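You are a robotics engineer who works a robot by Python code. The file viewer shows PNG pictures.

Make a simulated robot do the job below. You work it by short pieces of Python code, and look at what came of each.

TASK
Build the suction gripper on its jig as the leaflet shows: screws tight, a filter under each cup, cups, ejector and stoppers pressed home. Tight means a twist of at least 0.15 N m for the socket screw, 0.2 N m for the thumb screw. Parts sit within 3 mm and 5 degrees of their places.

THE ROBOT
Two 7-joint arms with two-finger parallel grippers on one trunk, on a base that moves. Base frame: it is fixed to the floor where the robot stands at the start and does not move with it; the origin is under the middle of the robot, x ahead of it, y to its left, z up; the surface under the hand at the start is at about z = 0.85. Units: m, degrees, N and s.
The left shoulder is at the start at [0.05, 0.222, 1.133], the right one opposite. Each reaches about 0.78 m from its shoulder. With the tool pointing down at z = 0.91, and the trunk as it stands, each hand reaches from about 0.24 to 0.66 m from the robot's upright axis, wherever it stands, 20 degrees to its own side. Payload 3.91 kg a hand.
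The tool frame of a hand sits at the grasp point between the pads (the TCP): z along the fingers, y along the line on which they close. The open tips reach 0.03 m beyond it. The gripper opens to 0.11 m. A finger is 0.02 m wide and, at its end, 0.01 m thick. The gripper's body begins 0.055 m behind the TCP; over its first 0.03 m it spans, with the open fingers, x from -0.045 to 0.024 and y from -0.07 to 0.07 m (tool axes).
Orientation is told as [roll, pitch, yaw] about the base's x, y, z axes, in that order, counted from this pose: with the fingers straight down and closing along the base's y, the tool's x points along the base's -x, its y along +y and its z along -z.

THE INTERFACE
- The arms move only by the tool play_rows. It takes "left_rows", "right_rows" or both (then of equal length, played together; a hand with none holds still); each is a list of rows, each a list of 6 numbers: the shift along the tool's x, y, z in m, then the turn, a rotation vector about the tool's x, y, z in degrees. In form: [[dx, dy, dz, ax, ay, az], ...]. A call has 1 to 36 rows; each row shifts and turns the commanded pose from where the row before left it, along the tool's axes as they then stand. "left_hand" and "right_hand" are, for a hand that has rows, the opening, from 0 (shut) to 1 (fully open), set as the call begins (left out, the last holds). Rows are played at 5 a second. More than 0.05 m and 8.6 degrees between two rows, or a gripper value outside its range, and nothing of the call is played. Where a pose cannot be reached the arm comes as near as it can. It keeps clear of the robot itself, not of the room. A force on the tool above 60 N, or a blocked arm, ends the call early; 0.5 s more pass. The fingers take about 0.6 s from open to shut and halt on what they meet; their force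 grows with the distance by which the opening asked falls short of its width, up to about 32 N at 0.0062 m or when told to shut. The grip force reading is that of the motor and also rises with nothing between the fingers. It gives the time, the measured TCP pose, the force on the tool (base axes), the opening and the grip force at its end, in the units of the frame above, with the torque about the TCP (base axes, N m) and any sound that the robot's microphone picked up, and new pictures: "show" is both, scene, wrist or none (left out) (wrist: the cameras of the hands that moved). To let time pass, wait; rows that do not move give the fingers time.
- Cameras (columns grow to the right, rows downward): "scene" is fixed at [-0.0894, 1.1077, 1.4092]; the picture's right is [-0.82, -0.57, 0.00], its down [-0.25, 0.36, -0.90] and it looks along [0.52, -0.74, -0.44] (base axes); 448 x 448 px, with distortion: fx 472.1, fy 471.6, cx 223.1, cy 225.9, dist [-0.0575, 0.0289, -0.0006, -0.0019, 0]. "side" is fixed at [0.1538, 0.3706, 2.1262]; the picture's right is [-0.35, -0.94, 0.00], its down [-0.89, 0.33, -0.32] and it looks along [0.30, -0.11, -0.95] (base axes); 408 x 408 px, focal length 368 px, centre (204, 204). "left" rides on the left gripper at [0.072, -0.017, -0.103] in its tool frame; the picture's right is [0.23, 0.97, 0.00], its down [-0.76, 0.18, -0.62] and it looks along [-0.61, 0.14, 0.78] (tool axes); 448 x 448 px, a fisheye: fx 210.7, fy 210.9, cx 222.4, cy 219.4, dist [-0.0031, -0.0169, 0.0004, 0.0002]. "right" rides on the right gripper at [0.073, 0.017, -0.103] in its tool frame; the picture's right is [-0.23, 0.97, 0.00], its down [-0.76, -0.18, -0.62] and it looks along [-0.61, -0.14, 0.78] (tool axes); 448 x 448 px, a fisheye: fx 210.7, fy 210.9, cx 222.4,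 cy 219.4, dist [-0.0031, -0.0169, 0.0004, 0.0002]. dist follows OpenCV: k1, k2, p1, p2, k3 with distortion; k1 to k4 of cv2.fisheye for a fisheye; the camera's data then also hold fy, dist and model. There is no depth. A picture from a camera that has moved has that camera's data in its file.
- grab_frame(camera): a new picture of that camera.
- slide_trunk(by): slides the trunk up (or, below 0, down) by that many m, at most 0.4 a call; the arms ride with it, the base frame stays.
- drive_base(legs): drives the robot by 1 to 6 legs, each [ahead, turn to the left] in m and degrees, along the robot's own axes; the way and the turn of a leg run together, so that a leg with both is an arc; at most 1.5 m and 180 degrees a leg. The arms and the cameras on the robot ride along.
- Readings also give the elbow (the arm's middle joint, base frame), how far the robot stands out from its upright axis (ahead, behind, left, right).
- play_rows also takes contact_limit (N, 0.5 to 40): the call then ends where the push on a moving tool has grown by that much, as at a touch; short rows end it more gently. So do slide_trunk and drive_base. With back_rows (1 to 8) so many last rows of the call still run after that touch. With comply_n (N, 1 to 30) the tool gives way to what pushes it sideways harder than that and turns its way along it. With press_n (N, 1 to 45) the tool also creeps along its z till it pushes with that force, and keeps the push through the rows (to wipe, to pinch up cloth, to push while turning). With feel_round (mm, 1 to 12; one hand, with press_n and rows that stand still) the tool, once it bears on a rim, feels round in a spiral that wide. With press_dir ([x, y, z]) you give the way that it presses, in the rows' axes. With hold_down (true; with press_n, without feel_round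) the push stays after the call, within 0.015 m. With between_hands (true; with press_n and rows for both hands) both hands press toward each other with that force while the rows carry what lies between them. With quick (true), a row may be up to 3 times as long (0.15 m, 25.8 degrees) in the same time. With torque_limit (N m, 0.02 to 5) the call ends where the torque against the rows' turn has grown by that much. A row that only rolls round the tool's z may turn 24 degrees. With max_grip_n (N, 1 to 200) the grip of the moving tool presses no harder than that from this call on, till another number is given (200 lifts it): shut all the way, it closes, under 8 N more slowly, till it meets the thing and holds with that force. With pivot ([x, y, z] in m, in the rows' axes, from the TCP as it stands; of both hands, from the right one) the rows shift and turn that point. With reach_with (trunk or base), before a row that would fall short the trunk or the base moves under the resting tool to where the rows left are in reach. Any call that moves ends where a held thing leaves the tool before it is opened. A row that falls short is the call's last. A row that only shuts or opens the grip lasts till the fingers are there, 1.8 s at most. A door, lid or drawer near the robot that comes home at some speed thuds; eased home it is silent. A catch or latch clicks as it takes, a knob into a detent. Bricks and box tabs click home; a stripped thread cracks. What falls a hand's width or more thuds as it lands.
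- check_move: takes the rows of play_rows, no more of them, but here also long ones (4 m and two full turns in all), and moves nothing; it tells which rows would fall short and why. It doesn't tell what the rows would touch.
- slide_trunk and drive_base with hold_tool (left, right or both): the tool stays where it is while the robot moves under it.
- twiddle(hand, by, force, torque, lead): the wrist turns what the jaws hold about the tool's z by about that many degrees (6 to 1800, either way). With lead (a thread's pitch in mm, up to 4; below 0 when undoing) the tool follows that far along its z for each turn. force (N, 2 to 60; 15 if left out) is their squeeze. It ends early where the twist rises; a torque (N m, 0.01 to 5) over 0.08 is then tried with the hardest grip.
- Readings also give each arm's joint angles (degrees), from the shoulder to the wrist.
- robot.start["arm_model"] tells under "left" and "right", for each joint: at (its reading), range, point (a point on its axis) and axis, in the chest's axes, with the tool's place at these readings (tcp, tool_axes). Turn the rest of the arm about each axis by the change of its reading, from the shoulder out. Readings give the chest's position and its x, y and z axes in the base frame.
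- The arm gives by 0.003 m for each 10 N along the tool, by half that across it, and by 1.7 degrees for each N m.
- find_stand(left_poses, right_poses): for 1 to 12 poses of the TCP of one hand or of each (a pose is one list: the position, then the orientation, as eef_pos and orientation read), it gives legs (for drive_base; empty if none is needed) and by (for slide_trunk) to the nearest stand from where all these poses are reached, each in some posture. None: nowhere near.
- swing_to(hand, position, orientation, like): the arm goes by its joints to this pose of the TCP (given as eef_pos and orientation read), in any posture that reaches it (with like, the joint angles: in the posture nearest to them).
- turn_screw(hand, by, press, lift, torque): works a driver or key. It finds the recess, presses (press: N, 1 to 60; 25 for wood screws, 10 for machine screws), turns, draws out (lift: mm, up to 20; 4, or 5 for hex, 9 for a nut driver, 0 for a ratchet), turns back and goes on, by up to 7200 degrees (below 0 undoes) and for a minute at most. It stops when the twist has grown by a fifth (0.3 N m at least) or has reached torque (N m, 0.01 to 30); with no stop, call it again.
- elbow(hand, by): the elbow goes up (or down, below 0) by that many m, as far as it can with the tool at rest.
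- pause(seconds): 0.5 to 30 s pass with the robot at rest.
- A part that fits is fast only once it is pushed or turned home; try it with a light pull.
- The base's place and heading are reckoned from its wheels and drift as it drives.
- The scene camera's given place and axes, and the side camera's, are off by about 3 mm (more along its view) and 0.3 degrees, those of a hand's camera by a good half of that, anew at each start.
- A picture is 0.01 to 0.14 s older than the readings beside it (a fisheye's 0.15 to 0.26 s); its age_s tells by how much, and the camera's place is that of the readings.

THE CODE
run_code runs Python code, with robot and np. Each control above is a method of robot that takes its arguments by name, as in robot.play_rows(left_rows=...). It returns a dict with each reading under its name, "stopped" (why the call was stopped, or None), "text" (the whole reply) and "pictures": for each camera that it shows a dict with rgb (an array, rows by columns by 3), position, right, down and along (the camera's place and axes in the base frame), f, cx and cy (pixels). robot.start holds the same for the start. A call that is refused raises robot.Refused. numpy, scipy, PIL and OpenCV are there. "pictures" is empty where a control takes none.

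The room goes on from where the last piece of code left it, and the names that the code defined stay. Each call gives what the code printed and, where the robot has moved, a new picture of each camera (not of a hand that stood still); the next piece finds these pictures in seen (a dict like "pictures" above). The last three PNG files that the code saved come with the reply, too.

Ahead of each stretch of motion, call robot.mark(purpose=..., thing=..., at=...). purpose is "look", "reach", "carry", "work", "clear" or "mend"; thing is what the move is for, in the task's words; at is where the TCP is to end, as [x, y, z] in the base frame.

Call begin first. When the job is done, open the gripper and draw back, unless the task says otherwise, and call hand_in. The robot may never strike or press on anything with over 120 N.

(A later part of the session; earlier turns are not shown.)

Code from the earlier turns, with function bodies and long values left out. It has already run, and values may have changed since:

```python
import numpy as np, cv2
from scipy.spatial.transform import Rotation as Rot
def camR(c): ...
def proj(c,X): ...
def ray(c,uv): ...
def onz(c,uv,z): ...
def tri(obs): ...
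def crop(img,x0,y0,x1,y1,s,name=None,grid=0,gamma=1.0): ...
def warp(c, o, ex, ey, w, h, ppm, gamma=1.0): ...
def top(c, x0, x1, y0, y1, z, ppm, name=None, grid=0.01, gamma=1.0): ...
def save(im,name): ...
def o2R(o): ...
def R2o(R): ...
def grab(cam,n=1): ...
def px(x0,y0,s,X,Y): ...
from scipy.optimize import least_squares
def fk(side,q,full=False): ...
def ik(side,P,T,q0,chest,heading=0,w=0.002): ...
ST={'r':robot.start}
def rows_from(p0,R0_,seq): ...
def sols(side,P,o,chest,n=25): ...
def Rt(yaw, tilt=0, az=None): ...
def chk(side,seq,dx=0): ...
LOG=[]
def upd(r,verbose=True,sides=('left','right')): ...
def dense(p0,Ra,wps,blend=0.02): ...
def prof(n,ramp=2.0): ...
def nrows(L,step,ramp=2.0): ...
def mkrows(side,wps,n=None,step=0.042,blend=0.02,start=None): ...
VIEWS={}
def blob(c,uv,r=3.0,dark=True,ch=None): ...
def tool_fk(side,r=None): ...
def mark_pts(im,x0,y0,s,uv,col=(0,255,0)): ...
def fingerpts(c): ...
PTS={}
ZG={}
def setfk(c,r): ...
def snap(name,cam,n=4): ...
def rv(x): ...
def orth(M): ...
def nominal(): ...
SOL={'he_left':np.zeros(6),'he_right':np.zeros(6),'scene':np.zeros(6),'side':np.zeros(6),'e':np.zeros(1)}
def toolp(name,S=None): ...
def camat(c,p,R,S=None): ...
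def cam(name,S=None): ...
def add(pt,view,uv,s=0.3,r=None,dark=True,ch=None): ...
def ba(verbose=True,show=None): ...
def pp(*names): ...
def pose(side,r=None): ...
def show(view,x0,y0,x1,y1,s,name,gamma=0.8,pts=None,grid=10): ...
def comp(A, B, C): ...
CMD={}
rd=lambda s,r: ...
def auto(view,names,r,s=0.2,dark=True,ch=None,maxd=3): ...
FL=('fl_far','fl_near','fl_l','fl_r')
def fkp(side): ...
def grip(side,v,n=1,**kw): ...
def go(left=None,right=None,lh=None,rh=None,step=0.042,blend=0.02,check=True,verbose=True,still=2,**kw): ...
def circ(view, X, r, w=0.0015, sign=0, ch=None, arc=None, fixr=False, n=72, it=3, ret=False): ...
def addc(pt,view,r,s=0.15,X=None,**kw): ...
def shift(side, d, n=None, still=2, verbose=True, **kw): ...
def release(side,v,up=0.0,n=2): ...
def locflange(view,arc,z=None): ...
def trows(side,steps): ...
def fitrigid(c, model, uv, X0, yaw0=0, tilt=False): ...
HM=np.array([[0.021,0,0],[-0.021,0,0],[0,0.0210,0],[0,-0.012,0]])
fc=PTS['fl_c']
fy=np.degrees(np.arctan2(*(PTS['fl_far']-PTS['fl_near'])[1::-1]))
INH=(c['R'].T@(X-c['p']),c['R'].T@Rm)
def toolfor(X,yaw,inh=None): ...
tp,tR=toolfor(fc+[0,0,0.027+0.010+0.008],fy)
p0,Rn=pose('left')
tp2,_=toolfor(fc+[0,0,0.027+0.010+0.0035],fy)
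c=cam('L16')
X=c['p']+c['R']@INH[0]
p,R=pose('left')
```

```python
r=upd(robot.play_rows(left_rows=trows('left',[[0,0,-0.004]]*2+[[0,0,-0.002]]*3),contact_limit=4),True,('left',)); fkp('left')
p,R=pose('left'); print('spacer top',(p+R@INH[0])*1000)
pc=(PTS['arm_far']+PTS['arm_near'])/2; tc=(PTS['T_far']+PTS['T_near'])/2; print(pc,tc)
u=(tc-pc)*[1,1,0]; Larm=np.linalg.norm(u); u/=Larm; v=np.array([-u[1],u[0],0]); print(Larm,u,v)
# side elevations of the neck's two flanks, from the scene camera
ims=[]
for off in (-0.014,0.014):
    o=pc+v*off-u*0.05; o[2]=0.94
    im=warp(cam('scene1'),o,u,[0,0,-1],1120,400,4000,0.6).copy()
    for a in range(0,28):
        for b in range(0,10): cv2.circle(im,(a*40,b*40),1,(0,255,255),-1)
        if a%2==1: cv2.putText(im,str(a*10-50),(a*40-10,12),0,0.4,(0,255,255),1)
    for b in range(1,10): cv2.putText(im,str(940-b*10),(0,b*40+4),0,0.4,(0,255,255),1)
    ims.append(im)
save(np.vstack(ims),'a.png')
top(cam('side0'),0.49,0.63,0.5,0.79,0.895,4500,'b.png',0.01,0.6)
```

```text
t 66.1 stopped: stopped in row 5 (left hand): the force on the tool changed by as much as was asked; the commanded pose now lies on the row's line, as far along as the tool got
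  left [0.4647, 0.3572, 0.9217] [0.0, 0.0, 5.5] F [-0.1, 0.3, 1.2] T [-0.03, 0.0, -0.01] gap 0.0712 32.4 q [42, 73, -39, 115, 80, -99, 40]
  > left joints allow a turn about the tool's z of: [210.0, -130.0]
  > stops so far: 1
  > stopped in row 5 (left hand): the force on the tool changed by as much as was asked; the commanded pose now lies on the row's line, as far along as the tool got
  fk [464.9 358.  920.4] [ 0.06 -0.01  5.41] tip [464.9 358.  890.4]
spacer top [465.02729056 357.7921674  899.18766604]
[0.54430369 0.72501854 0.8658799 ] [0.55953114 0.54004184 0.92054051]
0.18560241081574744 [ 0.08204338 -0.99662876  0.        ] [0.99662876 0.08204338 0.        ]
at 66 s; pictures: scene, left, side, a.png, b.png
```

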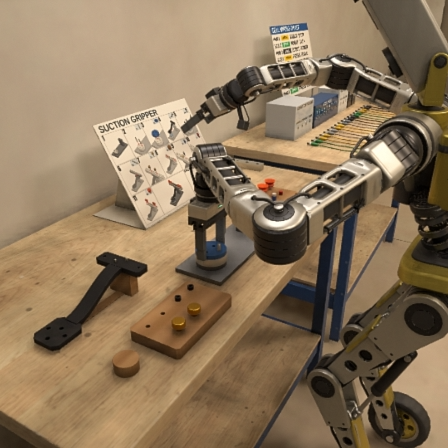

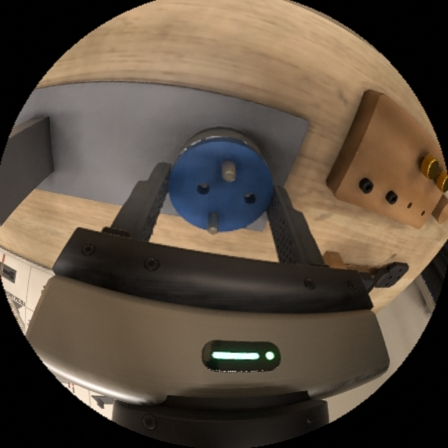

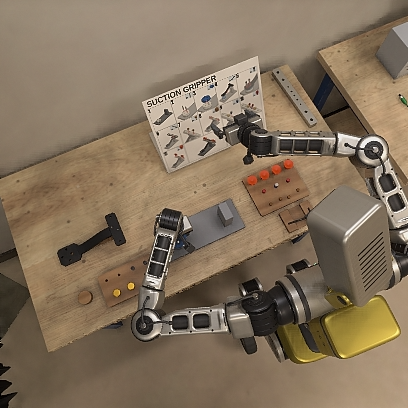

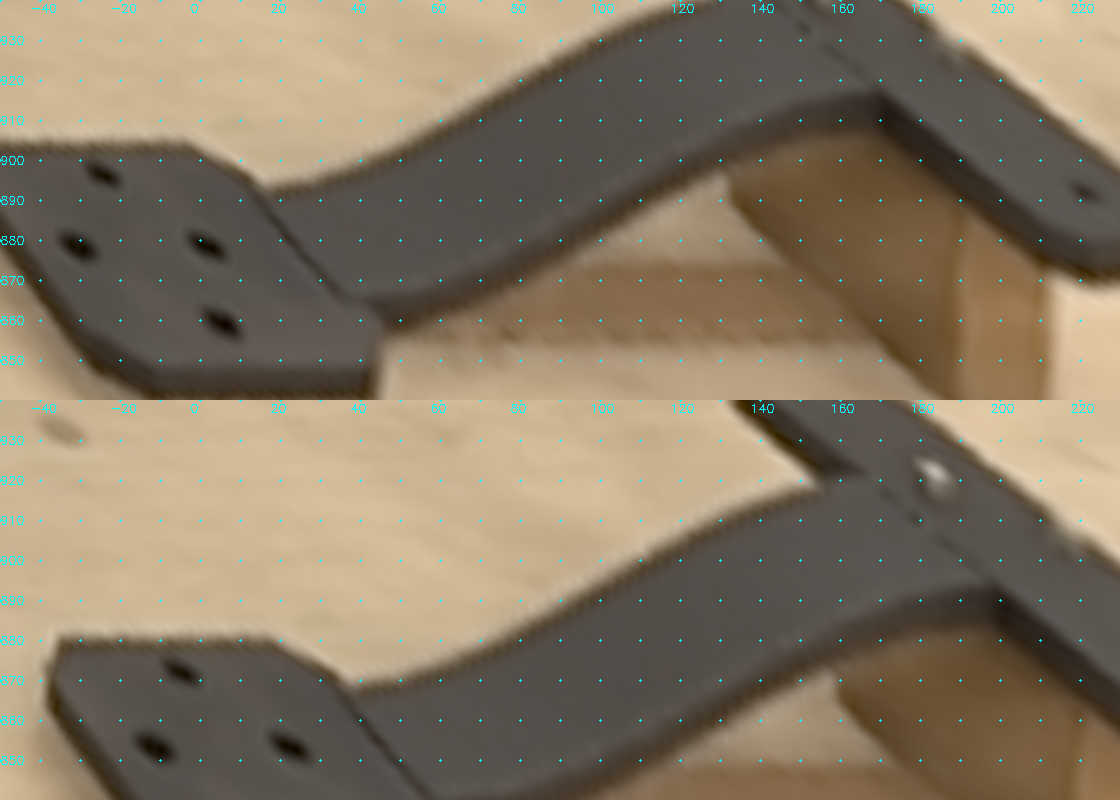

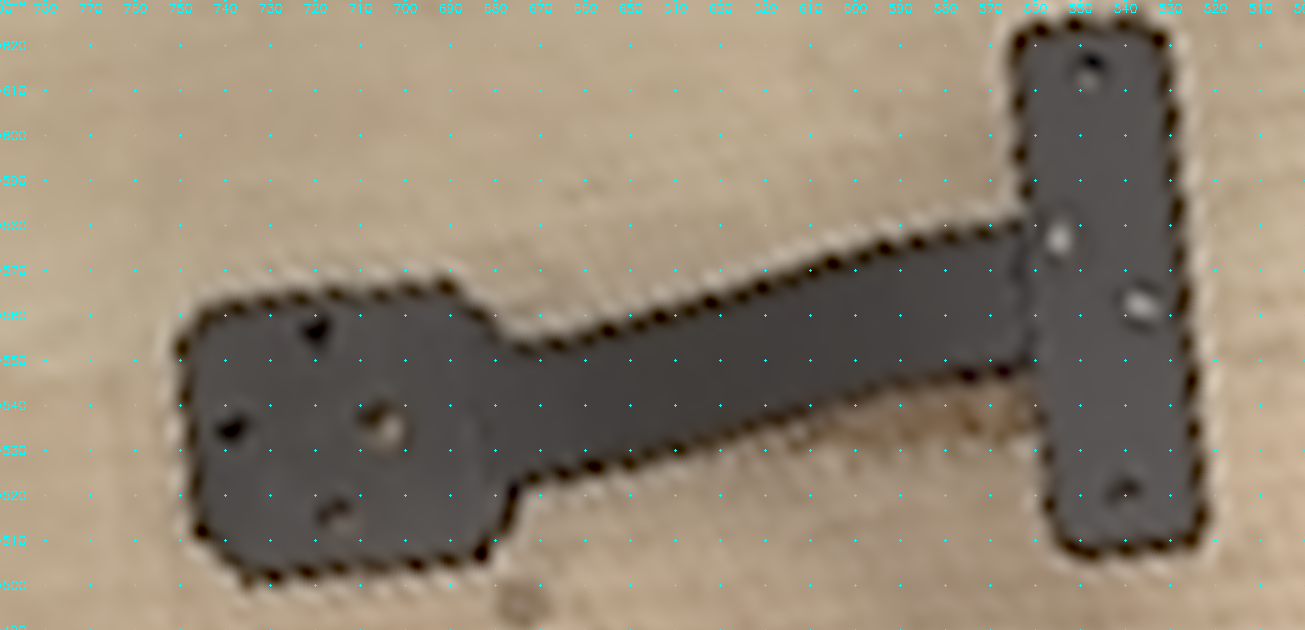

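```python
ay=np.degrees(np.arctan2(v[1],v[0])); print(ay)
RA=Rt(ay-90,8,ay+90); GA=pc+u*0.095; GA[2]=0.885; TA=GA-0.0145*RA[:,2]; print(TA,R2o(RA))
dl_=fc+[0,0,0.020]-pc
print(chk('left',[([0.465,0.358,0.99],Rt(5)),(TA+[0,0,0.09],RA),(TA,RA),(TA+[0,0,0.09],RA),(TA+dl_+[0,0,0.04],RA),(TA+dl_,RA)]))
barc=np.array([0.863,-0.274,0.862]); by=6.5
for phi,dz in ((45,0.1),(50,0.1),(50,0.05),(55,0.0),(60,0.0),(45,0.05)):
    Rb=Rt(by-180,phi,by); Tb=barc+[-0.005,0,0.004]-0.016*Rb[:,2]; Rp=Rt(fy-180,phi,fy); Tp=np.array([0.479,0.172,0.974])+[-0.005,0,0.004]-0.016*Rp[:,2]
    print(phi,dz,chk('right',[([0.66,-0.1,1.1+dz],Rt(-85,45,5)),([0.66,-0.27,1.05+dz],Rb),(Tb+[0,0,dz],Rb),(Tb+[-0.1,0,0.08+dz],Rb),([0.55,-0.1,1.05+dz],Rb),(Tp+[0,0,0.04+dz],Rp),(Tp+[0,0,dz],Rp)]))
```

```text
4.70602911161096
[0.55226337 0.6283276  0.89935889] [  0.           8.         -85.29397089]
every row is in reach
45 0.1 every row is in reach
50 0.1 every row is in reach
50 0.05 every row is in reach
55 0.0 every row is in reach
60 0.0 every row is in reach
45 0.05 every row is in reach
at 66 s; pictures: scene, side
```

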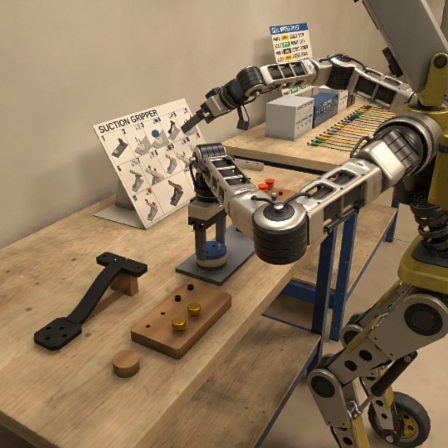

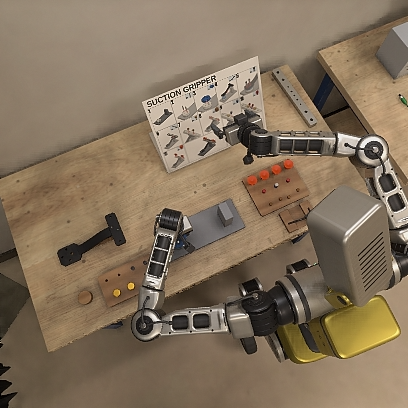

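```python
src7=r'''
def slerp(A,B,k): return rv(Rot.from_matrix(B@A.T).as_rotvec()*k)@A
def play(verbose=True,**kw):
    r=robot.play_rows(**kw); sides=tuple(s for s in ('left','right') if s+'_rows' in kw); upd(r,verbose,sides)
    for s in sides:
        p,R=CMD[s]; pf,Rf=tool_fk(s)
        for row in kw[s+'_rows']:
            p=p+R@np.array(row[:3]); R=R@rv(np.radians(row[3:]))
        turned=any(np.abs(row[3:]).max()>0.01 for row in kw[s+'_rows'])
        if r['stopped'] or any(k in kw for k in ('press_n','comply_n','pivot')):
            p=pf
            if 'measured one' in (r['stopped'] or '') or 'comply_n' in kw or 'feel_round' in kw or (turned and r['stopped']): R=Rf
        if np.linalg.norm(p-pf)>0.008 or Rot.from_matrix(R@Rf.T).magnitude()>0.035:
            print('  (commanded estimate reset',((pf-p)*1000).round(1),')'); p,R=pf,Rf
        if verbose: print('  fk-cmd',((pf-p)*1000).round(1),Rot.from_matrix(Rf@R.T).as_rotvec(degrees=True).round(2)); fkp(s)
        CMD[s]=(p+0.6*(pf-p),slerp(R,Rf,0.3))
    return r
def sync(side): CMD[side]=tool_fk(side)
def go(left=None,right=None,lh=None,rh=None,step=0.042,blend=0.012,check=True,verbose=True,still=2,**kw):
    W={s:w for s,w in (('left',left),('right',right)) if w is not None}
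    n=max(len(mkrows(s,w,step=step,blend=blend,start=CMD[s])) for s,w in W.items())
    a={s+'_rows':mkrows(s,w,n=n,blend=blend,start=CMD[s])+[[0.]*6]*still for s,w in W.items()}; n+=still
    if check and n<=36:
        t=robot.check_move(**a)['text']
        if 'every row is in reach' not in t: raise RuntimeError('NOT MOVED: '+t)
    if lh is not None: kw['left_hand']=lh
    if rh is not None: kw['right_hand']=rh
    for i in range(0,n,36):
        r=play(verbose,**{k:v[i:i+36] for k,v in a.items()},**kw)
        if r['stopped']: break
    return r
def trows(side,steps):
    R=CMD[side][1]; return [[float(x) for x in np.r_[R.T@np.array(s,float),0,0,0]] for s in steps]
def shift(side,d,n=None,still=2,verbose=True,**kw):
    d=np.asarray(d,float); n=n or max(1,int(np.ceil(np.linalg.norm(d)/0.008)))
    u=np.diff(np.r_[0,prof(n,1.5)[0]])
    return play(verbose,**{side+'_rows':trows(side,[d*a for a in u]+[[0,0,0]]*still)},**kw)
def grip(side,v,n=1,**kw): return play(True,**{side+'_rows':[[0.]*6]*n,side+'_hand':v},**kw)
def upd(r,verbose=True,sides=('left','right')):
    ST['r']=r; LOG.append({k:v for k,v in r.items() if k!='pictures'})
    if verbose:
        print('t',r['time_s'],'stopped:',r['stopped'],'chest z',r['chest position'][2])
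        for s in sides:
            print(' ',s,r[s+'_eef_pos'],'F',r[s+'_wrist_force'],'T',r[s+'_ft_torque'],'gap',r[s+'_finger_gap'],r[s+'_grasp_force'],'q',np.round(r[s+'_joint angles']).astype(int).tolist())
        std=('time_s','left_','right_','trunk travel','robot x','stands out','chest ','stops so far','left joints allow','right joints allow','stopped in')
        for l in r['text'].split('\n'):
            if l.strip() and not l.startswith(std): print('  >',l)
    return r
def mk(purpose,thing,at): robot.mark(purpose=purpose,thing=thing,at=[round(float(x),4) for x in at])
'''
open('h7.py','w').write(src7); exec(src7)
sync('left'); pr,Rr=tool_fk('right'); CMD['right']=(pr,slerp(CMD['right'][1],Rr,0.5))
p0,Rn=pose('left')
mk('clear','blue spacer',p0+[0,0,0.06]); grip('left',0.82)
mk('reach','black arm',TA)
Rb=Rt(by-180,45,by)
r=go(left=[(p0+[0,0,0.075],Rn),(TA+[0,-0.01,0.085],RA),(TA+[0,-0.007,0.05],RA)],right=[([0.65,-0.1,1.1],Rt(-85,45,5)),([0.66,-0.28,1.06],Rb)],step=0.044,rh=0.55)
c=snap('L17','left',6); snap('R1','right',6)
show('L17',130,0,330,240,5,'a.png',0.6)
```

```text
t 66.6 stopped: None chest z 1.1341
  left [0.4647, 0.3571, 0.9217] F [0.7, -0.5, 0.0] T [-0.02, 0.02, 0.02] gap 0.0899 0.1 q [42, 73, -39, 115, 80, -99, 40]
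  fk-cmd [ 0.  -0.1  0.1] [0. 0. 0.]
  fk [464.9 357.9 920.5] [ 0.06 -0.01  5.41] tip [464.9 357.9 890.5]
t 72.3 stopped: None chest z 1.1365
  left [0.5527, 0.6207, 0.9505] F [-0.4, 0.1, -0.2] T [-0.04, -0.03, 0.0] gap 0.0899 0.0 q [70, 61, -49, 46, 58, -98, -107]
  right [0.6589, -0.281, 1.0611] F [-0.3, 0.3, -0.5] T [0.02, -0.02, -0.01] gap 0.0607 0.0 q [83, 61, -70, 104, -117, 68, 38]
  fk-cmd [ 1.  -1.9  0.4] [-0.05  0.03  0.04]
  fk [553.2 619.4 949.8] [-4.000e-02  7.950e+00 -8.526e+01] tip [552.9 623.5 920.1]
  fk-cmd [ 0.  -1.1  2.4] [ 0.03 -0.36  0.24]
  fk [ 660.  -281.1 1062.4] [ 1.0000e-02  4.5360e+01 -1.7326e+02] tip [ 681.2 -278.6 1041.3]
at 72 s; pictures: scene, right, left, side, a.png
```

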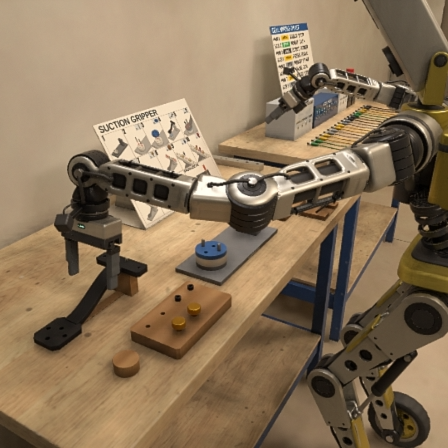

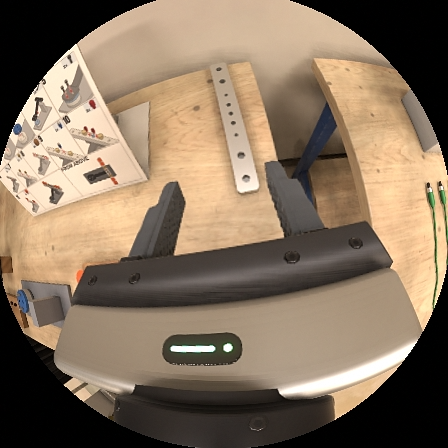

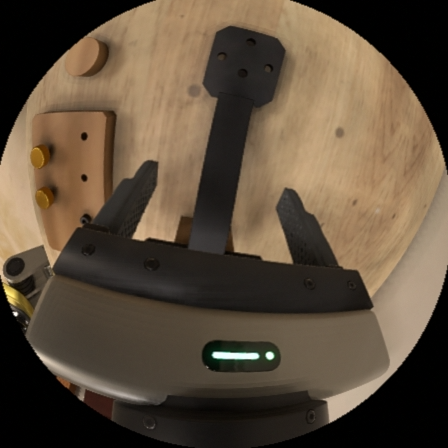

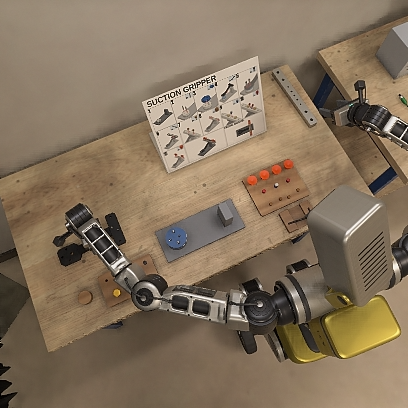

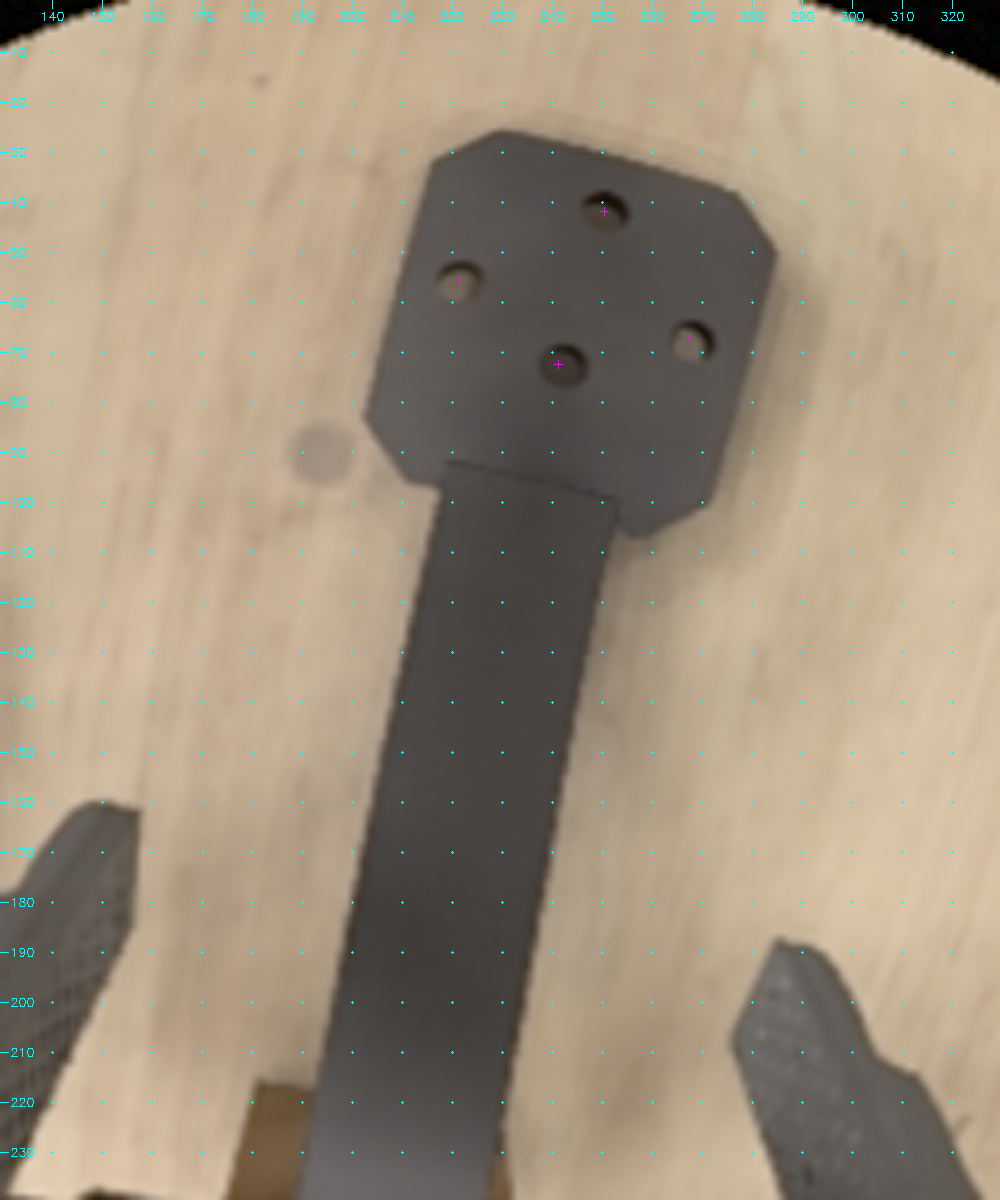

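```python
AR=('arm_far','arm_near','arm_l','arm_r')
for k,uv in zip(AR,[(267.9,68.1),(221.4,55.9),(250.5,41.9),(242.1,72.6)]): add(k,'L17',uv,0.25); ZG[k]='arm'
add('pin2base','L17',blob(VIEWS['L17'],(84,136),5),0.3); add('pin1base','L17',blob(VIEWS['L17'],(84,178),5),0.3)
ba(show=['L17']); pp('arm','T','fl_c')
pc=(PTS['arm_far']+PTS['arm_near'])/2; GA=pc+u*0.096; GA[2]=0.885; TA=GA-0.0145*RA[:,2]
r=go(left=[(TA,RA)],lh=0.5,step=0.02,still=1)
r=grip('left',0.0,3)
c=snap('L18','left',6); show('L18',150,0,320,240,5,'a.png',0.6)
```

```text
L17 rms 0.04 d [-0.19  0.17 -0.08  0.    0.   -0.01] []
he_left [-0.83  0.95  1.69 -2.51 -1.37  6.01]
he_right [-1.76 -1.04  0.33  1.59 -1.77  2.4 ]
scene [-6.14  3.77  2.67  2.23 -2.52 -5.1 ]
side [-0.44 -0.12  0.18 -0.07  1.72 -3.72]
e [0.94]
b_0 [-1.81  0.46  0.91]
arm_far [565.6 726.5 865.9]
arm_near [523.6 723.4 865.9]
arm_l [543.1 746.2 865.9]
arm_r [545.6 713.5 865.9]
T_far [605.4 543.7 920.8]
T_near [513.9 536.2 920.5]
Tp1 [565.9 549.4 926.9]
Tp2 [552.  532.4 925.6]
fl_c [464.  356.8 889.1]
t 73.7 stopped: None chest z 1.1365
  left [0.552, 0.6283, 0.8997] F [1.3, -0.5, 0.2] T [-0.03, 0.02, 0.0] gap 0.055 0.1 q [65, 59, -48, 41, 59, -91, -109]
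  fk-cmd [-0.   0.8  0.4] [-0.09  0.    0.13]
  fk [552.6 628.1 899.7] [-1.000e-02  7.910e+00 -8.517e+01] tip [552.3 632.2 870. ]
t 74.6 stopped: None chest z 1.1365
  left [0.5522, 0.6282, 0.8998] F [-0.1, 0.0, -0.3] T [0.0, 0.01, 0.0] gap 0.0322 32.0 q [65, 59, -48, 41, 59, -91, -109]
  fk-cmd [ 0.7 -0.6 -0.1] [-0.1   0.01 -0.  ]
  fk [553.4 627.2 899.5] [-2.000e-02  7.870e+00 -8.526e+01] tip [553.  631.3 869.8]
at 75 s; pictures: scene, left, side, a.png
```

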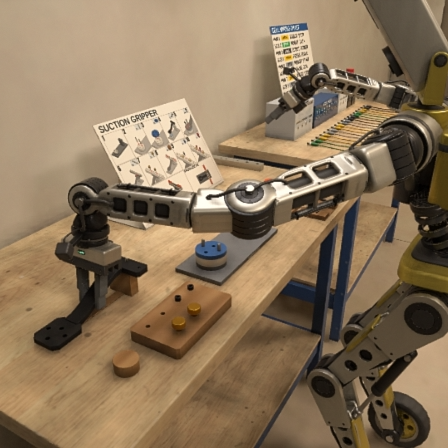

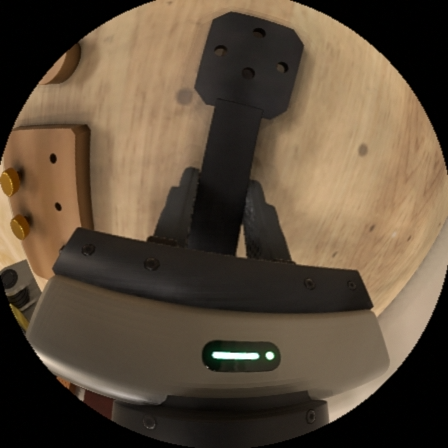

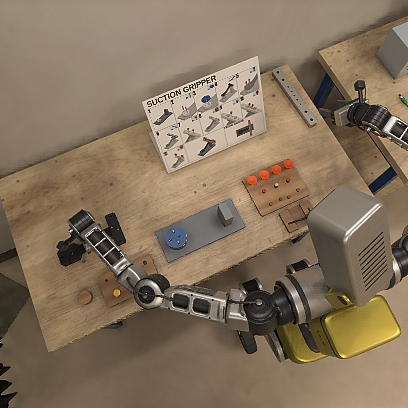

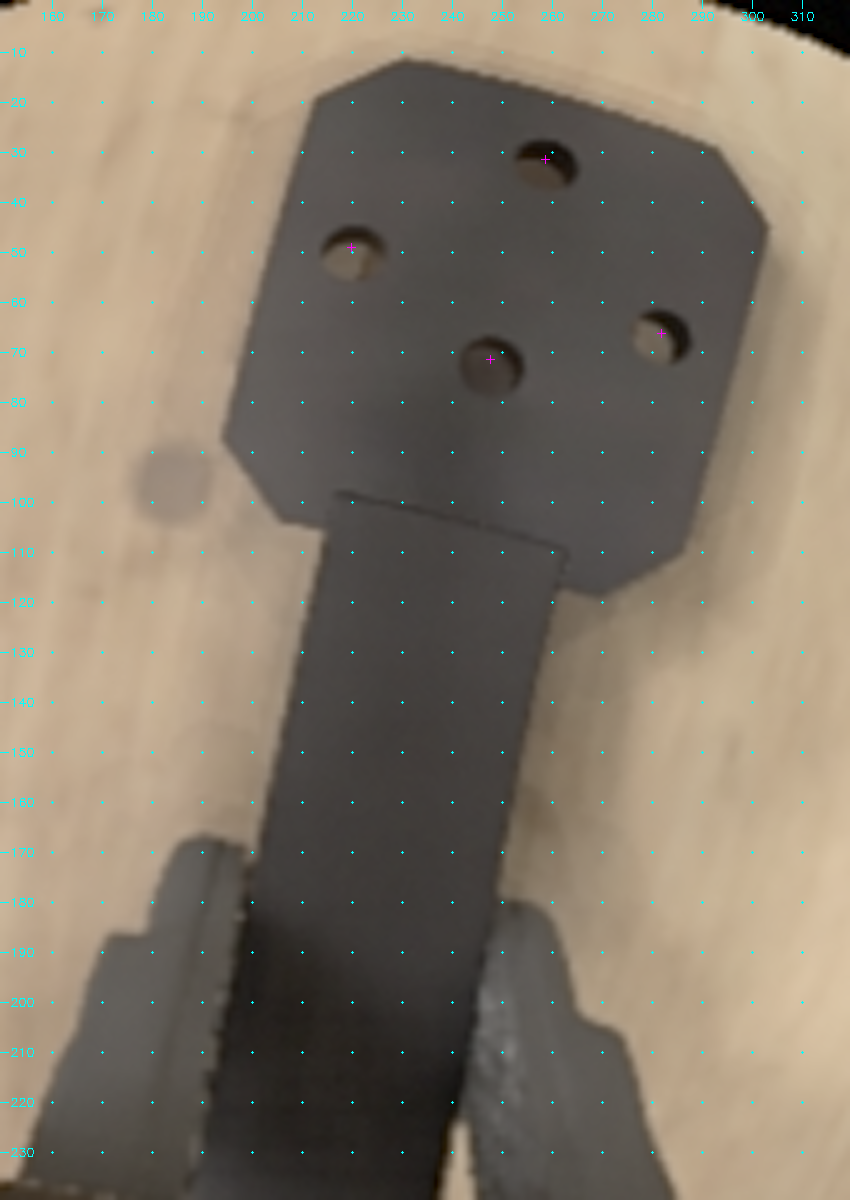

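```python
c=cam('L18'); uvA=np.array([(281.9,67.1),(220.2,50.3),(258.8,32.6),(247.9,73)])
X,Rm,e=fitrigid(c,HM,uvA,pc,4.5); print(X*1000,Rot.from_matrix(Rm).as_euler('xyz',degrees=True),e)
INH=(c['R'].T@(X-c['p']),c['R'].T@Rm); print(INH[0]*1000)
fc=PTS['fl_c']; tp,tR=toolfor(np.r_[fc[:2],0.937],fy); print(tp,R2o(tR))
p0,Rn=pose('left')
mk('carry','black arm',tp-[0,0,0.028])
r=go(left=[(p0+[-0.005,-0.005,0.1],Rn),(tp+[0,0.01,0.03],tR),(tp,tR)],step=0.032)
c=snap('L19','left',6); show('L19',170,0,330,140,7,'a.png',0.55,pts=list(FL))
snap('tmp','scene',6); show('tmp',175,165,290,280,9,'b.png',0.7)
```

```text
[545.27198998 724.37489227 865.34339653] [0.         0.         4.58477844] 0.09093853782096052
[ 9.19398944e+01 -1.36579374e-03  4.71648711e+01]
[0.47208875 0.25964363 0.97112598] [-1.81446800e-02  7.87334791e+00 -8.52541463e+01]
t 78.7 stopped: None chest z 1.1339
  left [0.471, 0.2607, 0.9721] F [0.7, -0.2, -4.0] T [0.05, 0.01, 0.02] gap 0.0322 31.7 q [84, 59, -78, 119, 87, -105, -27]
  fk-cmd [-1.9  1.8  1.2] [0.1  0.08 0.05]
  fk [470.2 261.4 972.3] [ -0.09   7.98 -85.21] tip [469.8 265.5 942.6]
at 79 s; pictures: scene, left, side, a.png, b.png
```

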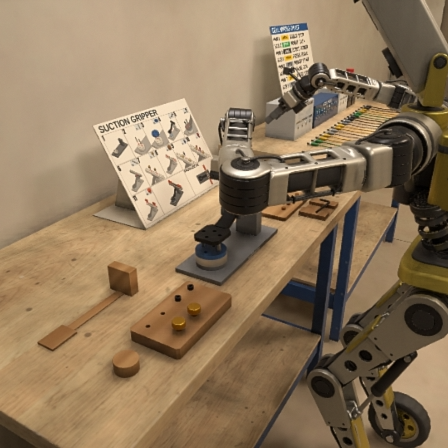

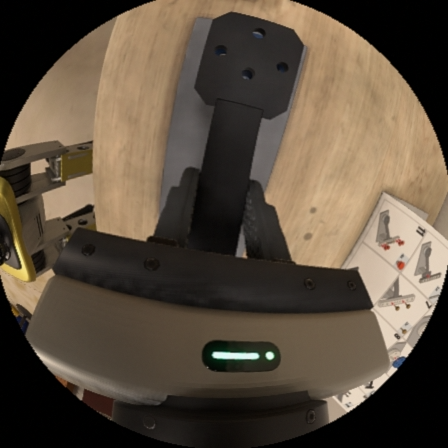

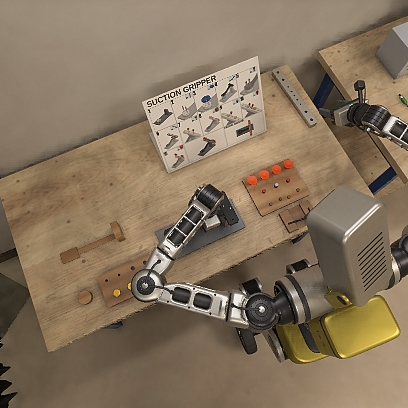

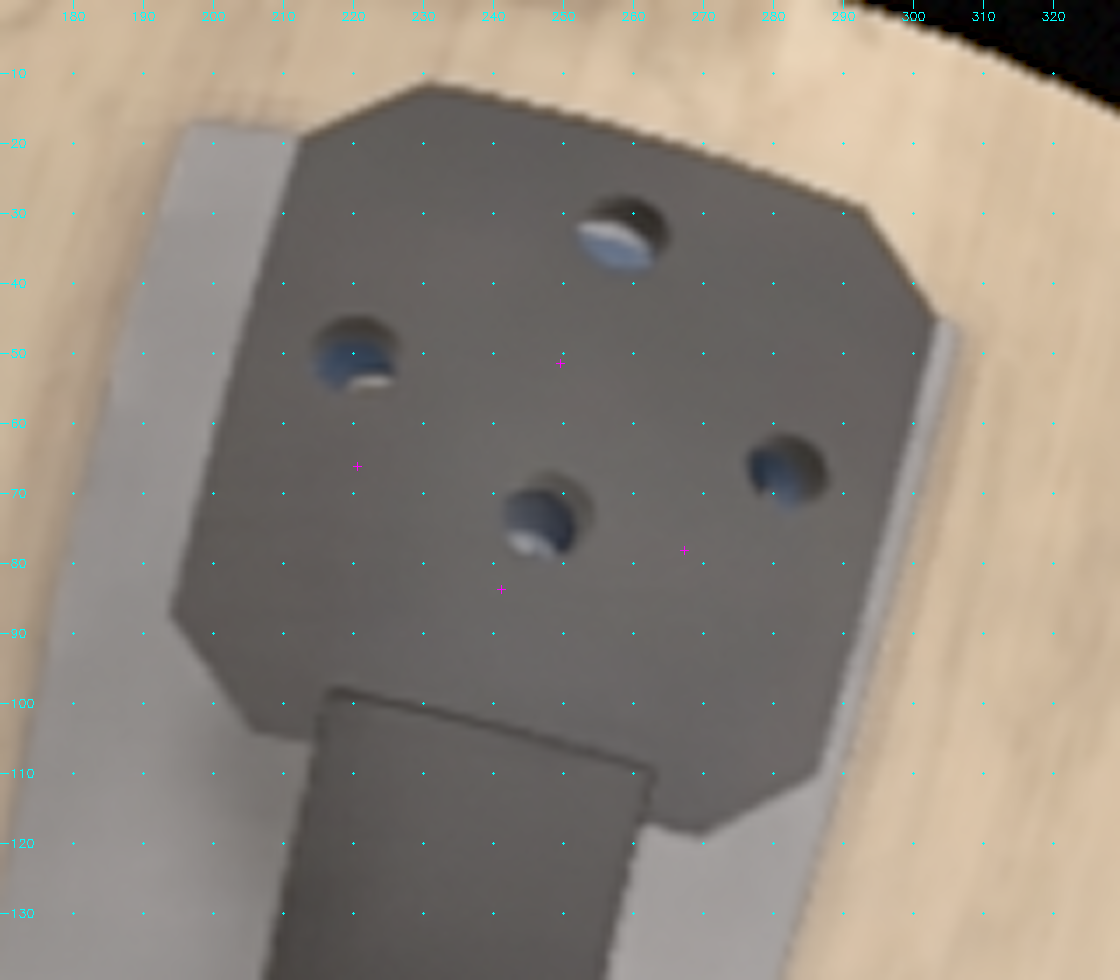

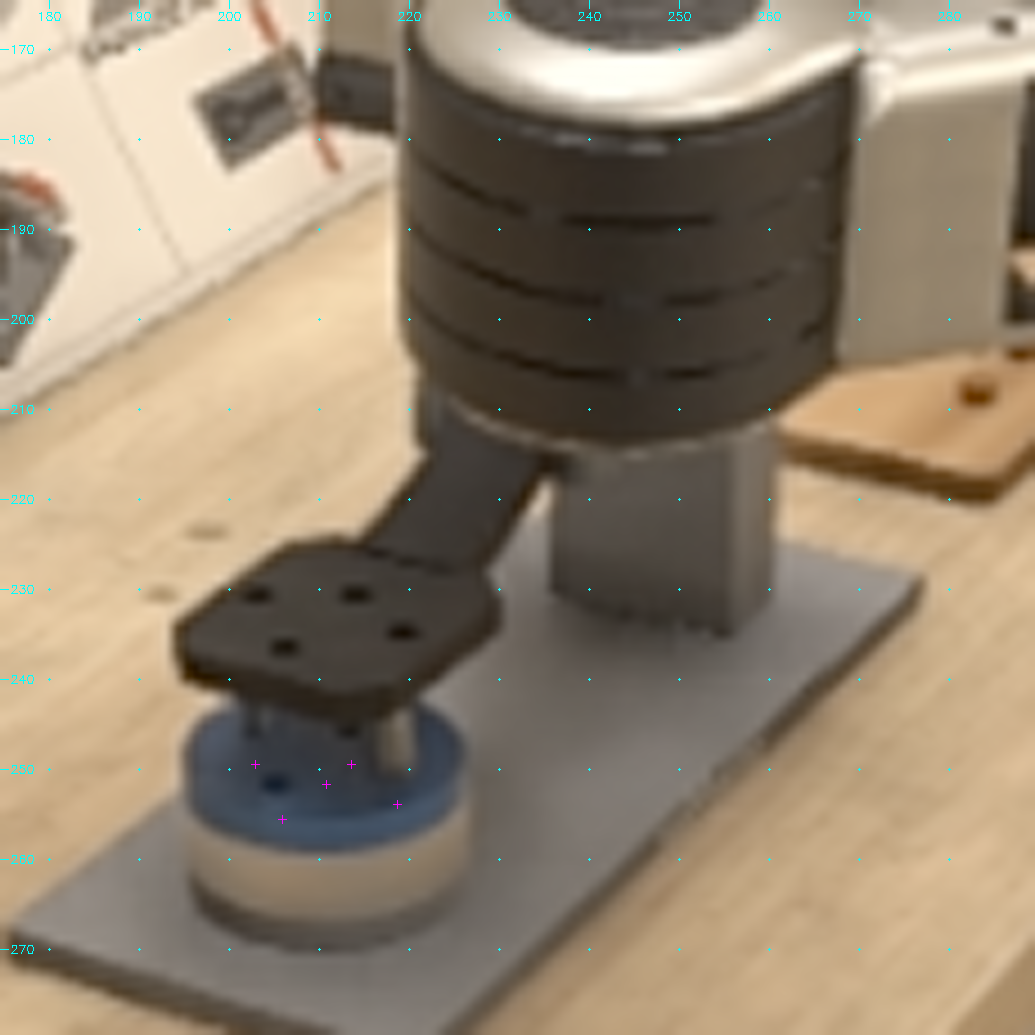

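```python
src8=r'''
def plane_img(c,x0,x1,y0,y1,z,ppm):
    w=int(round((y1-y0)*ppm)); h=int(round((x1-x0)*ppm)); I,J=np.meshgrid(np.arange(w),np.arange(h))
    X=np.stack([x1-J.ravel()/ppm,y1-I.ravel()/ppm,np.full(I.size,z)],1); uv=proj(c,X).astype(np.float32)
    im=cv2.remap(np.asarray(c['rgb'],np.float32),uv[:,0].reshape(h,w),uv[:,1].reshape(h,w),cv2.INTER_CUBIC)
    ok=(np.hypot(uv[:,0]-c['cx'],uv[:,1]-c['cy'])<215).reshape(h,w) if c.get('model')=='fisheye' else np.ones((h,w),bool)
    s=im.sum(2)+1e-6; ok&=(im[...,0]/s>0.365)&(im[...,0]/s<0.45)&(im[...,2]/s<0.30)&(s>270)
    g=np.log(np.clip(im.mean(2),5,None)); g=cv2.GaussianBlur(g,(0,0),0.0011*ppm)-cv2.GaussianBlur(g,(0,0),0.004*ppm)
    return g,cv2.erode(ok.astype(np.uint8),np.ones((int(0.012*ppm),)*2,np.uint8))>0
def matches(ca,cb,box,z,ppm=1000,half=14,srch=5):
    x0,x1,y0,y1=box; A,ma=plane_img(ca,*box,z,ppm); B,mb=plane_img(cb,*box,z,ppm); m=ma&mb; out=[]
    for j in range(half+srch,A.shape[0]-half-srch,half):
        for i in range(half+srch,A.shape[1]-half-srch,half):
            if m[j-half:j+half+1,i-half:i+half+1].mean()<0.99: continue
            t=A[j-half:j+half+1,i-half:i+half+1]; r=cv2.matchTemplate(B[j-half-srch:j+half+srch+1,i-half-srch:i+half+srch+1],t,cv2.TM_CCOEFF_NORMED)
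            b,a=np.unravel_index(r.argmax(),r.shape)
            if r.max()<0.75 or min(a,b)<1 or max(a,b)>2*srch-1: continue
            g=np.array([r[b+1,a]-r[b-1,a],r[b,a+1]-r[b,a-1]])/2; xy=(r[b+1,a+1]-r[b+1,a-1]-r[b-1,a+1]+r[b-1,a-1])/4
            Hs=-np.array([[r[b+1,a]-2*r[b,a]+r[b-1,a],xy],[xy,r[b,a+1]-2*r[b,a]+r[b,a-1]]]); ev,V=np.linalg.eigh(Hs)
            if ev[0]<0.004: continue
            d=np.linalg.solve(Hs,g)+[b-srch,a-srch]; X=np.array([x1-j/ppm,y1-i/ppm,z])
            out.append((X,proj(cb,X-np.r_[d/ppm,0])[0],V@np.diag(np.sqrt(ev/(1.02-r.max())))@V.T*ppm*2))
    return out
def localize(view,refs,box,z=None,verbose=True,sg=(0.001,0.0015)):
    z=z or ZT; c=VIEWS[view]; M=[m for a in refs for m in matches(cam(a),cam(view),box,z)]
    if len(M)<6: print('  too few matches',len(M)); return None
    X=np.array([m[0] for m in M]); uv=np.array([m[1] for m in M]); Wt=np.array([m[2] for m in M])/np.sqrt(max(1,len(M)/25))
    def f(d):
        S=dict(SOL); S['v_'+view]=d; e=(onz(cam(view,S),uv,z)-X)[:,:2]
        return np.r_[np.einsum('nij,nj->ni',Wt,e).ravel(),d[:3]/sg[0],d[3:]/sg[1]]
    s=least_squares(f,SOL.get('v_'+view,np.zeros(6)),x_scale=1e-3,loss='soft_l1',f_scale=1.0); SOL['v_'+view]=s.x
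    if verbose: print('  ',view,len(M),'matches; d',(s.x*[1e3,1e3,1e3,57.3,57.3,57.3]).round(2),'res %.2f'%np.median(np.abs(s.fun)))
    return s.x
'''
open('h8.py','w').write(src8); exec(src8)
# bench height from two well-fitted views
for z in (0.846,0.848,0.850,0.852):
    M=matches(cam('L5'),cam('L1'),(0.29,0.62,0.2,0.55),z); D=np.array([(onz(cam('L1'),m[1],z)[0]-m[0])[:2] for m in M]); print(z,len(M),np.median(D,0)*1000)
```

```text
0.846 58 [ 0.51655245 -2.48697524]
0.848 60 [ 0.17247353 -0.73054402]
0.85 59 [-0.14017151  1.05427339]
0.852 59 [-0.45982566  2.87940985]
at 79 s; pictures: none, as the robot has not moved
```

```python
ZT=0.8488; BOX=(0.3,0.72,0.05,0.52)
for vv in ('L6','L10','L15','L16'):
    print(SOL.get('v_'+vv,np.zeros(6))[:3]*1000); localize(vv,['L5'],BOX)
localize('L19',['L5','L6','L15','L16'],BOX)
c=cam('L19'); X,Rm,e=fitrigid(c,HM,uvA,np.r_[fc[:2],0.937],4.5); print(X*1000,Rot.from_matrix(Rm).as_euler('xyz',degrees=True),fc*1000,fy)
cs=cam('tmp')
for k,m,uv in zip(AR,HM,[(203,230.6),(219.3,234.7),(206.2,236.3),(214,230.5)]):
    print(k,np.round(blob(cs,uv,2.6),2),proj(cs,X+Rm@m)[0].round(2))
```

```text
[ 0.27903052 -0.21833226 -0.00791421]
   L6 147 matches; d [ 0.25 -0.14  0.17 -0.08 -0.05  0.05] res 0.07
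[-0.19434356 -0.13378865 -0.12673972]
   L10 73 matches; d [-0.53 -0.35  0.62 -0.06 -0.02 -0.01] res 0.14
[0. 0. 0.]
   L15 63 matches; d [-0.8   0.44 -0.2   0.02  0.    0.06] res 0.10
[0. 0. 0.]
   L16 74 matches; d [-0.85 -0.44  0.74 -0.08 -0.05  0.03] res 0.10
   L19 173 matches; d [ 0.23 -1.88  0.91 -0.13 -0.06 -0.04] res 0.16
[462.33826208 356.70039681 939.07068743] [0.         0.         4.60038905] [464.00291911 356.84191572 889.05269703] 4.589245198347748
arm_far [203.13 230.64] [203.02 230.01]
arm_near [219.3  234.75] [219.13 234.22]
arm_l [206.14 236.46] [206.   235.84]
arm_r [214.14 230.58] [213.8  230.01]
at 79 s; pictures: none, as the robot has not moved
```

```python
r=shift('left',[0.0015,0.0,-0.0085],n=3)
snap('L20','left',6); localize('L20',['L5','L6','L15','L16'],BOX); c=cam('L20')
X,Rm,e=fitrigid(c,HM,uvA,np.r_[fc[:2],0.93],4.5); print(X*1000,Rot.from_matrix(Rm).as_euler('xyz',degrees=True),fc*1000)
show('L20',200,20,300,90,12,'a.png',0.55,pts=[PTS['fl_far']+[0,0,0.0275],PTS['fl_near']+[0,0,0.0275]])
```

```text
t 79.8 stopped: None chest z 1.1339
  left [0.4726, 0.2599, 0.9626] F [1.8, -1.1, -3.7] T [0.02, -0.01, -0.03] gap 0.0322 32.2 q [83, 59, -78, 119, 86, -104, -27]
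  fk-cmd [-0.5  0.6 -0.3] [ 0.12 -0.03  0.01]
  fk [472.  261.3 963. ] [  0.     8.02 -85.22] tip [471.7 265.4 933.3]
   L20 167 matches; d [-0.11 -2.53  0.13 -0.16 -0.04 -0.08] res 0.17
[463.93455669 355.92055339 929.01470348] [0.         0.         4.54678046] [464.00291911 356.84191572 889.05269703]
at 80 s; pictures: scene, left, side, a.png
```

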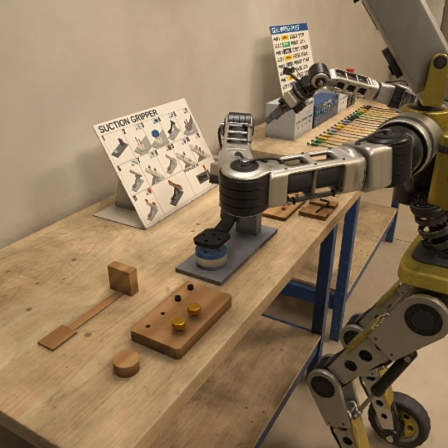

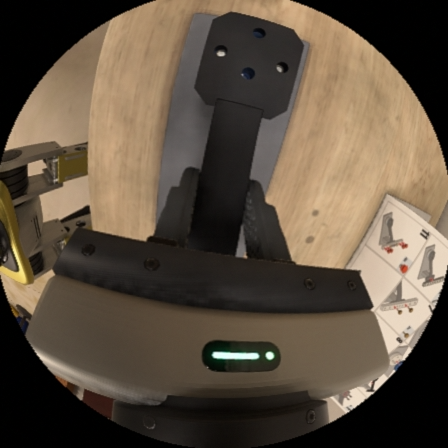

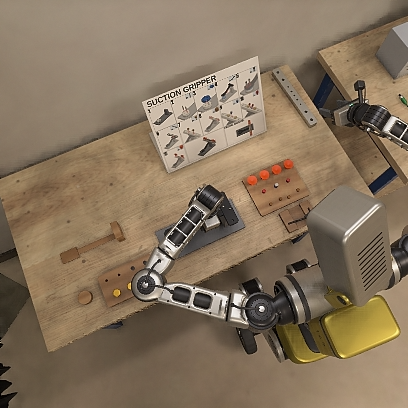

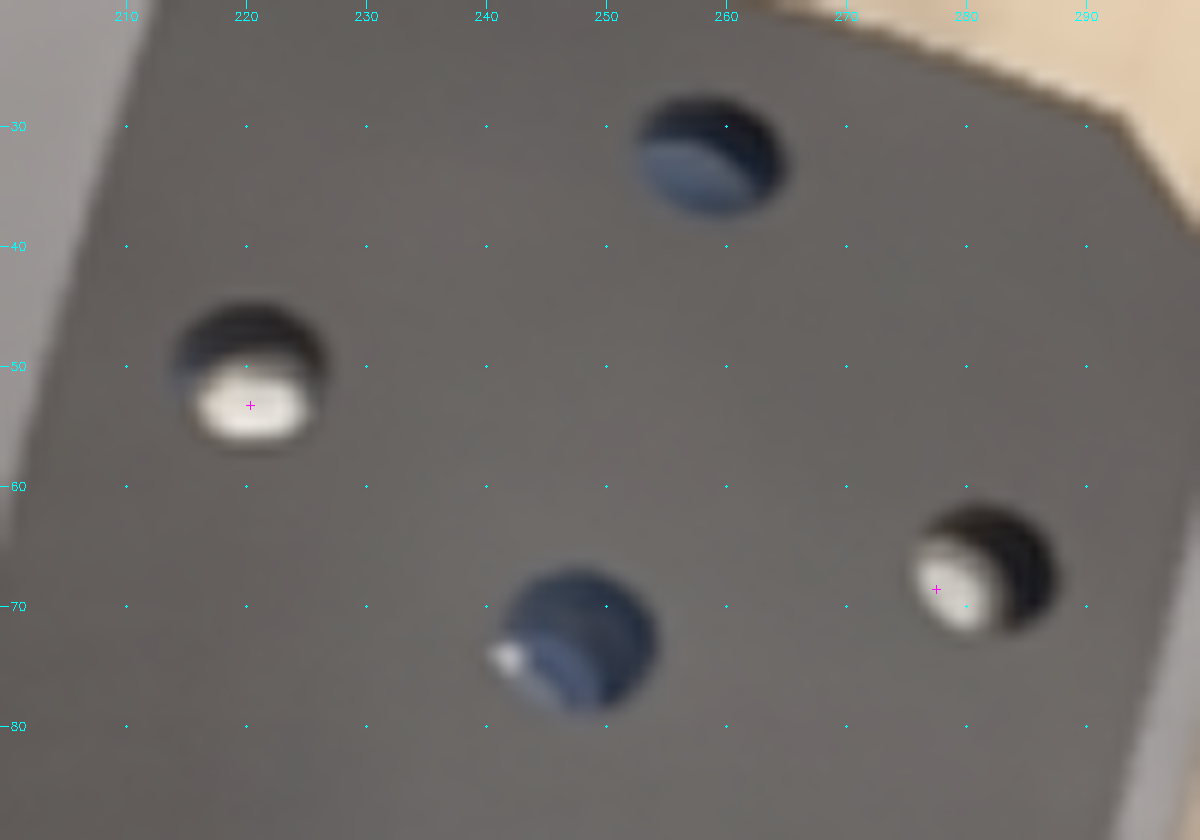

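```python
mk('work','black arm',pose('left')[0]-[0,0,0.02])
r=play(left_rows=trows('left',[[0,0.0005,-0.001],[0,0,-0.002],[0,0,-0.002],[0,0,-0.003]]+[[0,0,-0.004]]*3+[[0,0,-0.002]]*2),contact_limit=4)
p,R=pose('left'); print('plate top',(p+R@INH[0])*1000)
```

```text
t 82.0 stopped: stopped in row 9 (left hand): the force on the tool changed by as much as was asked; the commanded pose now lies on the row's line, as far along as the tool got chest z 1.1339
  left [0.4721, 0.2611, 0.9442] F [0.3, -0.5, -2.2] T [-0.04, 0.0, -0.03] gap 0.0322 31.9 q [81, 60, -79, 119, 84, -102, -27]
  fk-cmd [0. 0. 0.] [-0.11 -0.12  0.03]
  fk [472.2 262.  944.3] [  0.09   7.82 -85.19] tip [471.9 266.  914.6]
plate top [464.09997531 359.12334051 910.07664492]
at 82 s; pictures: scene, left, side
```

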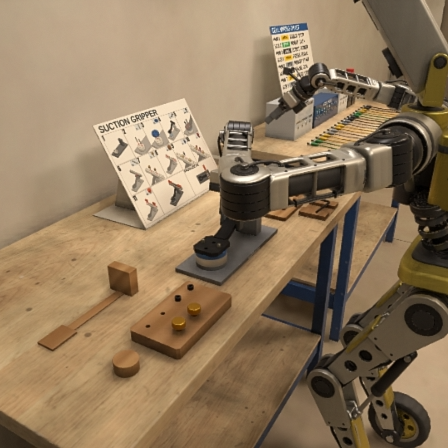

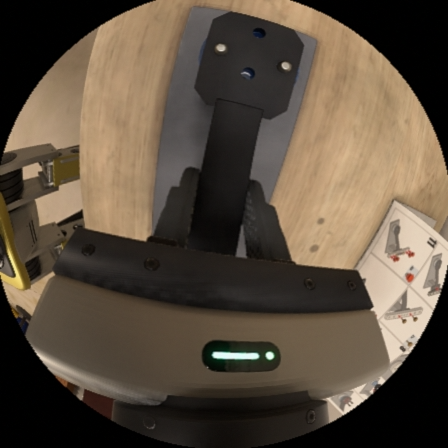

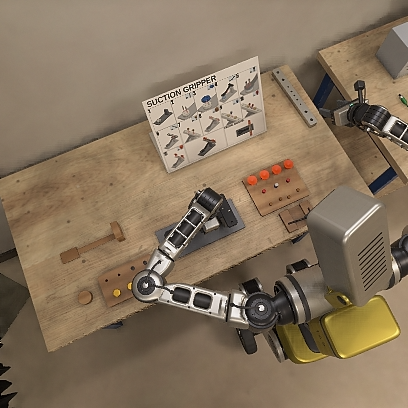

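```python
snap('L21','left',6); pp('scr','pin1base','th')
p0,Rn=pose('left')
mk('clear','black arm',p0+[0,0,0.07]); grip('left',0.45)
t=PTS['scr2']; mk('reach','first socket screw',[t[0],t[1],0.905])
r=go(left=[(p0+[0,0.005,0.07],Rn),([t[0]+0.01,t[1]-0.04,0.99],Rt(5)),([t[0],t[1],0.925],Rt(5))],step=0.04)
c=snap('L22','left',6); localize('L22',['L5','L1','L2'],(0.28,0.66,0.3,0.75)); show('L22',140,140,290,230,8,'a.png',0.7)
snap('scene4','scene',8); show('scene4',180,170,290,280,9,'b.png',0.6,pts=[])
snap('side3','side',8); show('side3',155,190,255,265,10,'c.png',0.6,pts=[])
```

```text
scr1 [423.5 484.3 881.4]
scr2 [419.7 529.2 881.8]
th1 [362.6 549.8 893.7]
th2 [358.5 599.5 893.8]
pin1base [415.6 579.2 873.4]
t 82.6 stopped: None chest z 1.134
  left [0.4722, 0.2612, 0.9443] F [0.6, -0.2, -0.2] T [-0.01, 0.04, 0.01] gap 0.05 0.0 q [81, 60, -79, 119, 84, -102, -27]
  fk-cmd [-0.4  0.1 -0.4] [-0.08  0.02 -0.07]
  fk [471.8 262.1 943.9] [-2.00e-02  7.83e+00 -8.53e+01] tip [471.4 266.2 914.1]
t 86.9 stopped: None chest z 1.1324
  left [0.4201, 0.528, 0.9254] F [0.3, -0.4, -1.0] T [0.02, 0.0, -0.03] gap 0.05 0.0 q [76, 96, -80, 98, 91, -86, 7]
  fk-cmd [ 0.3 -2.2  1.4] [ 0.15 -0.11 -0.16]
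  fk [420.  527.  926.4] [ 0.14 -0.13  4.84] tip [420.  527.  896.4]
   L22 101 matches; d [ 0.81  0.4  -0.57 -0.    0.06  0.06] res 0.19
at 87 s; pictures: scene, left, side, a.png, b.png, c.png
```

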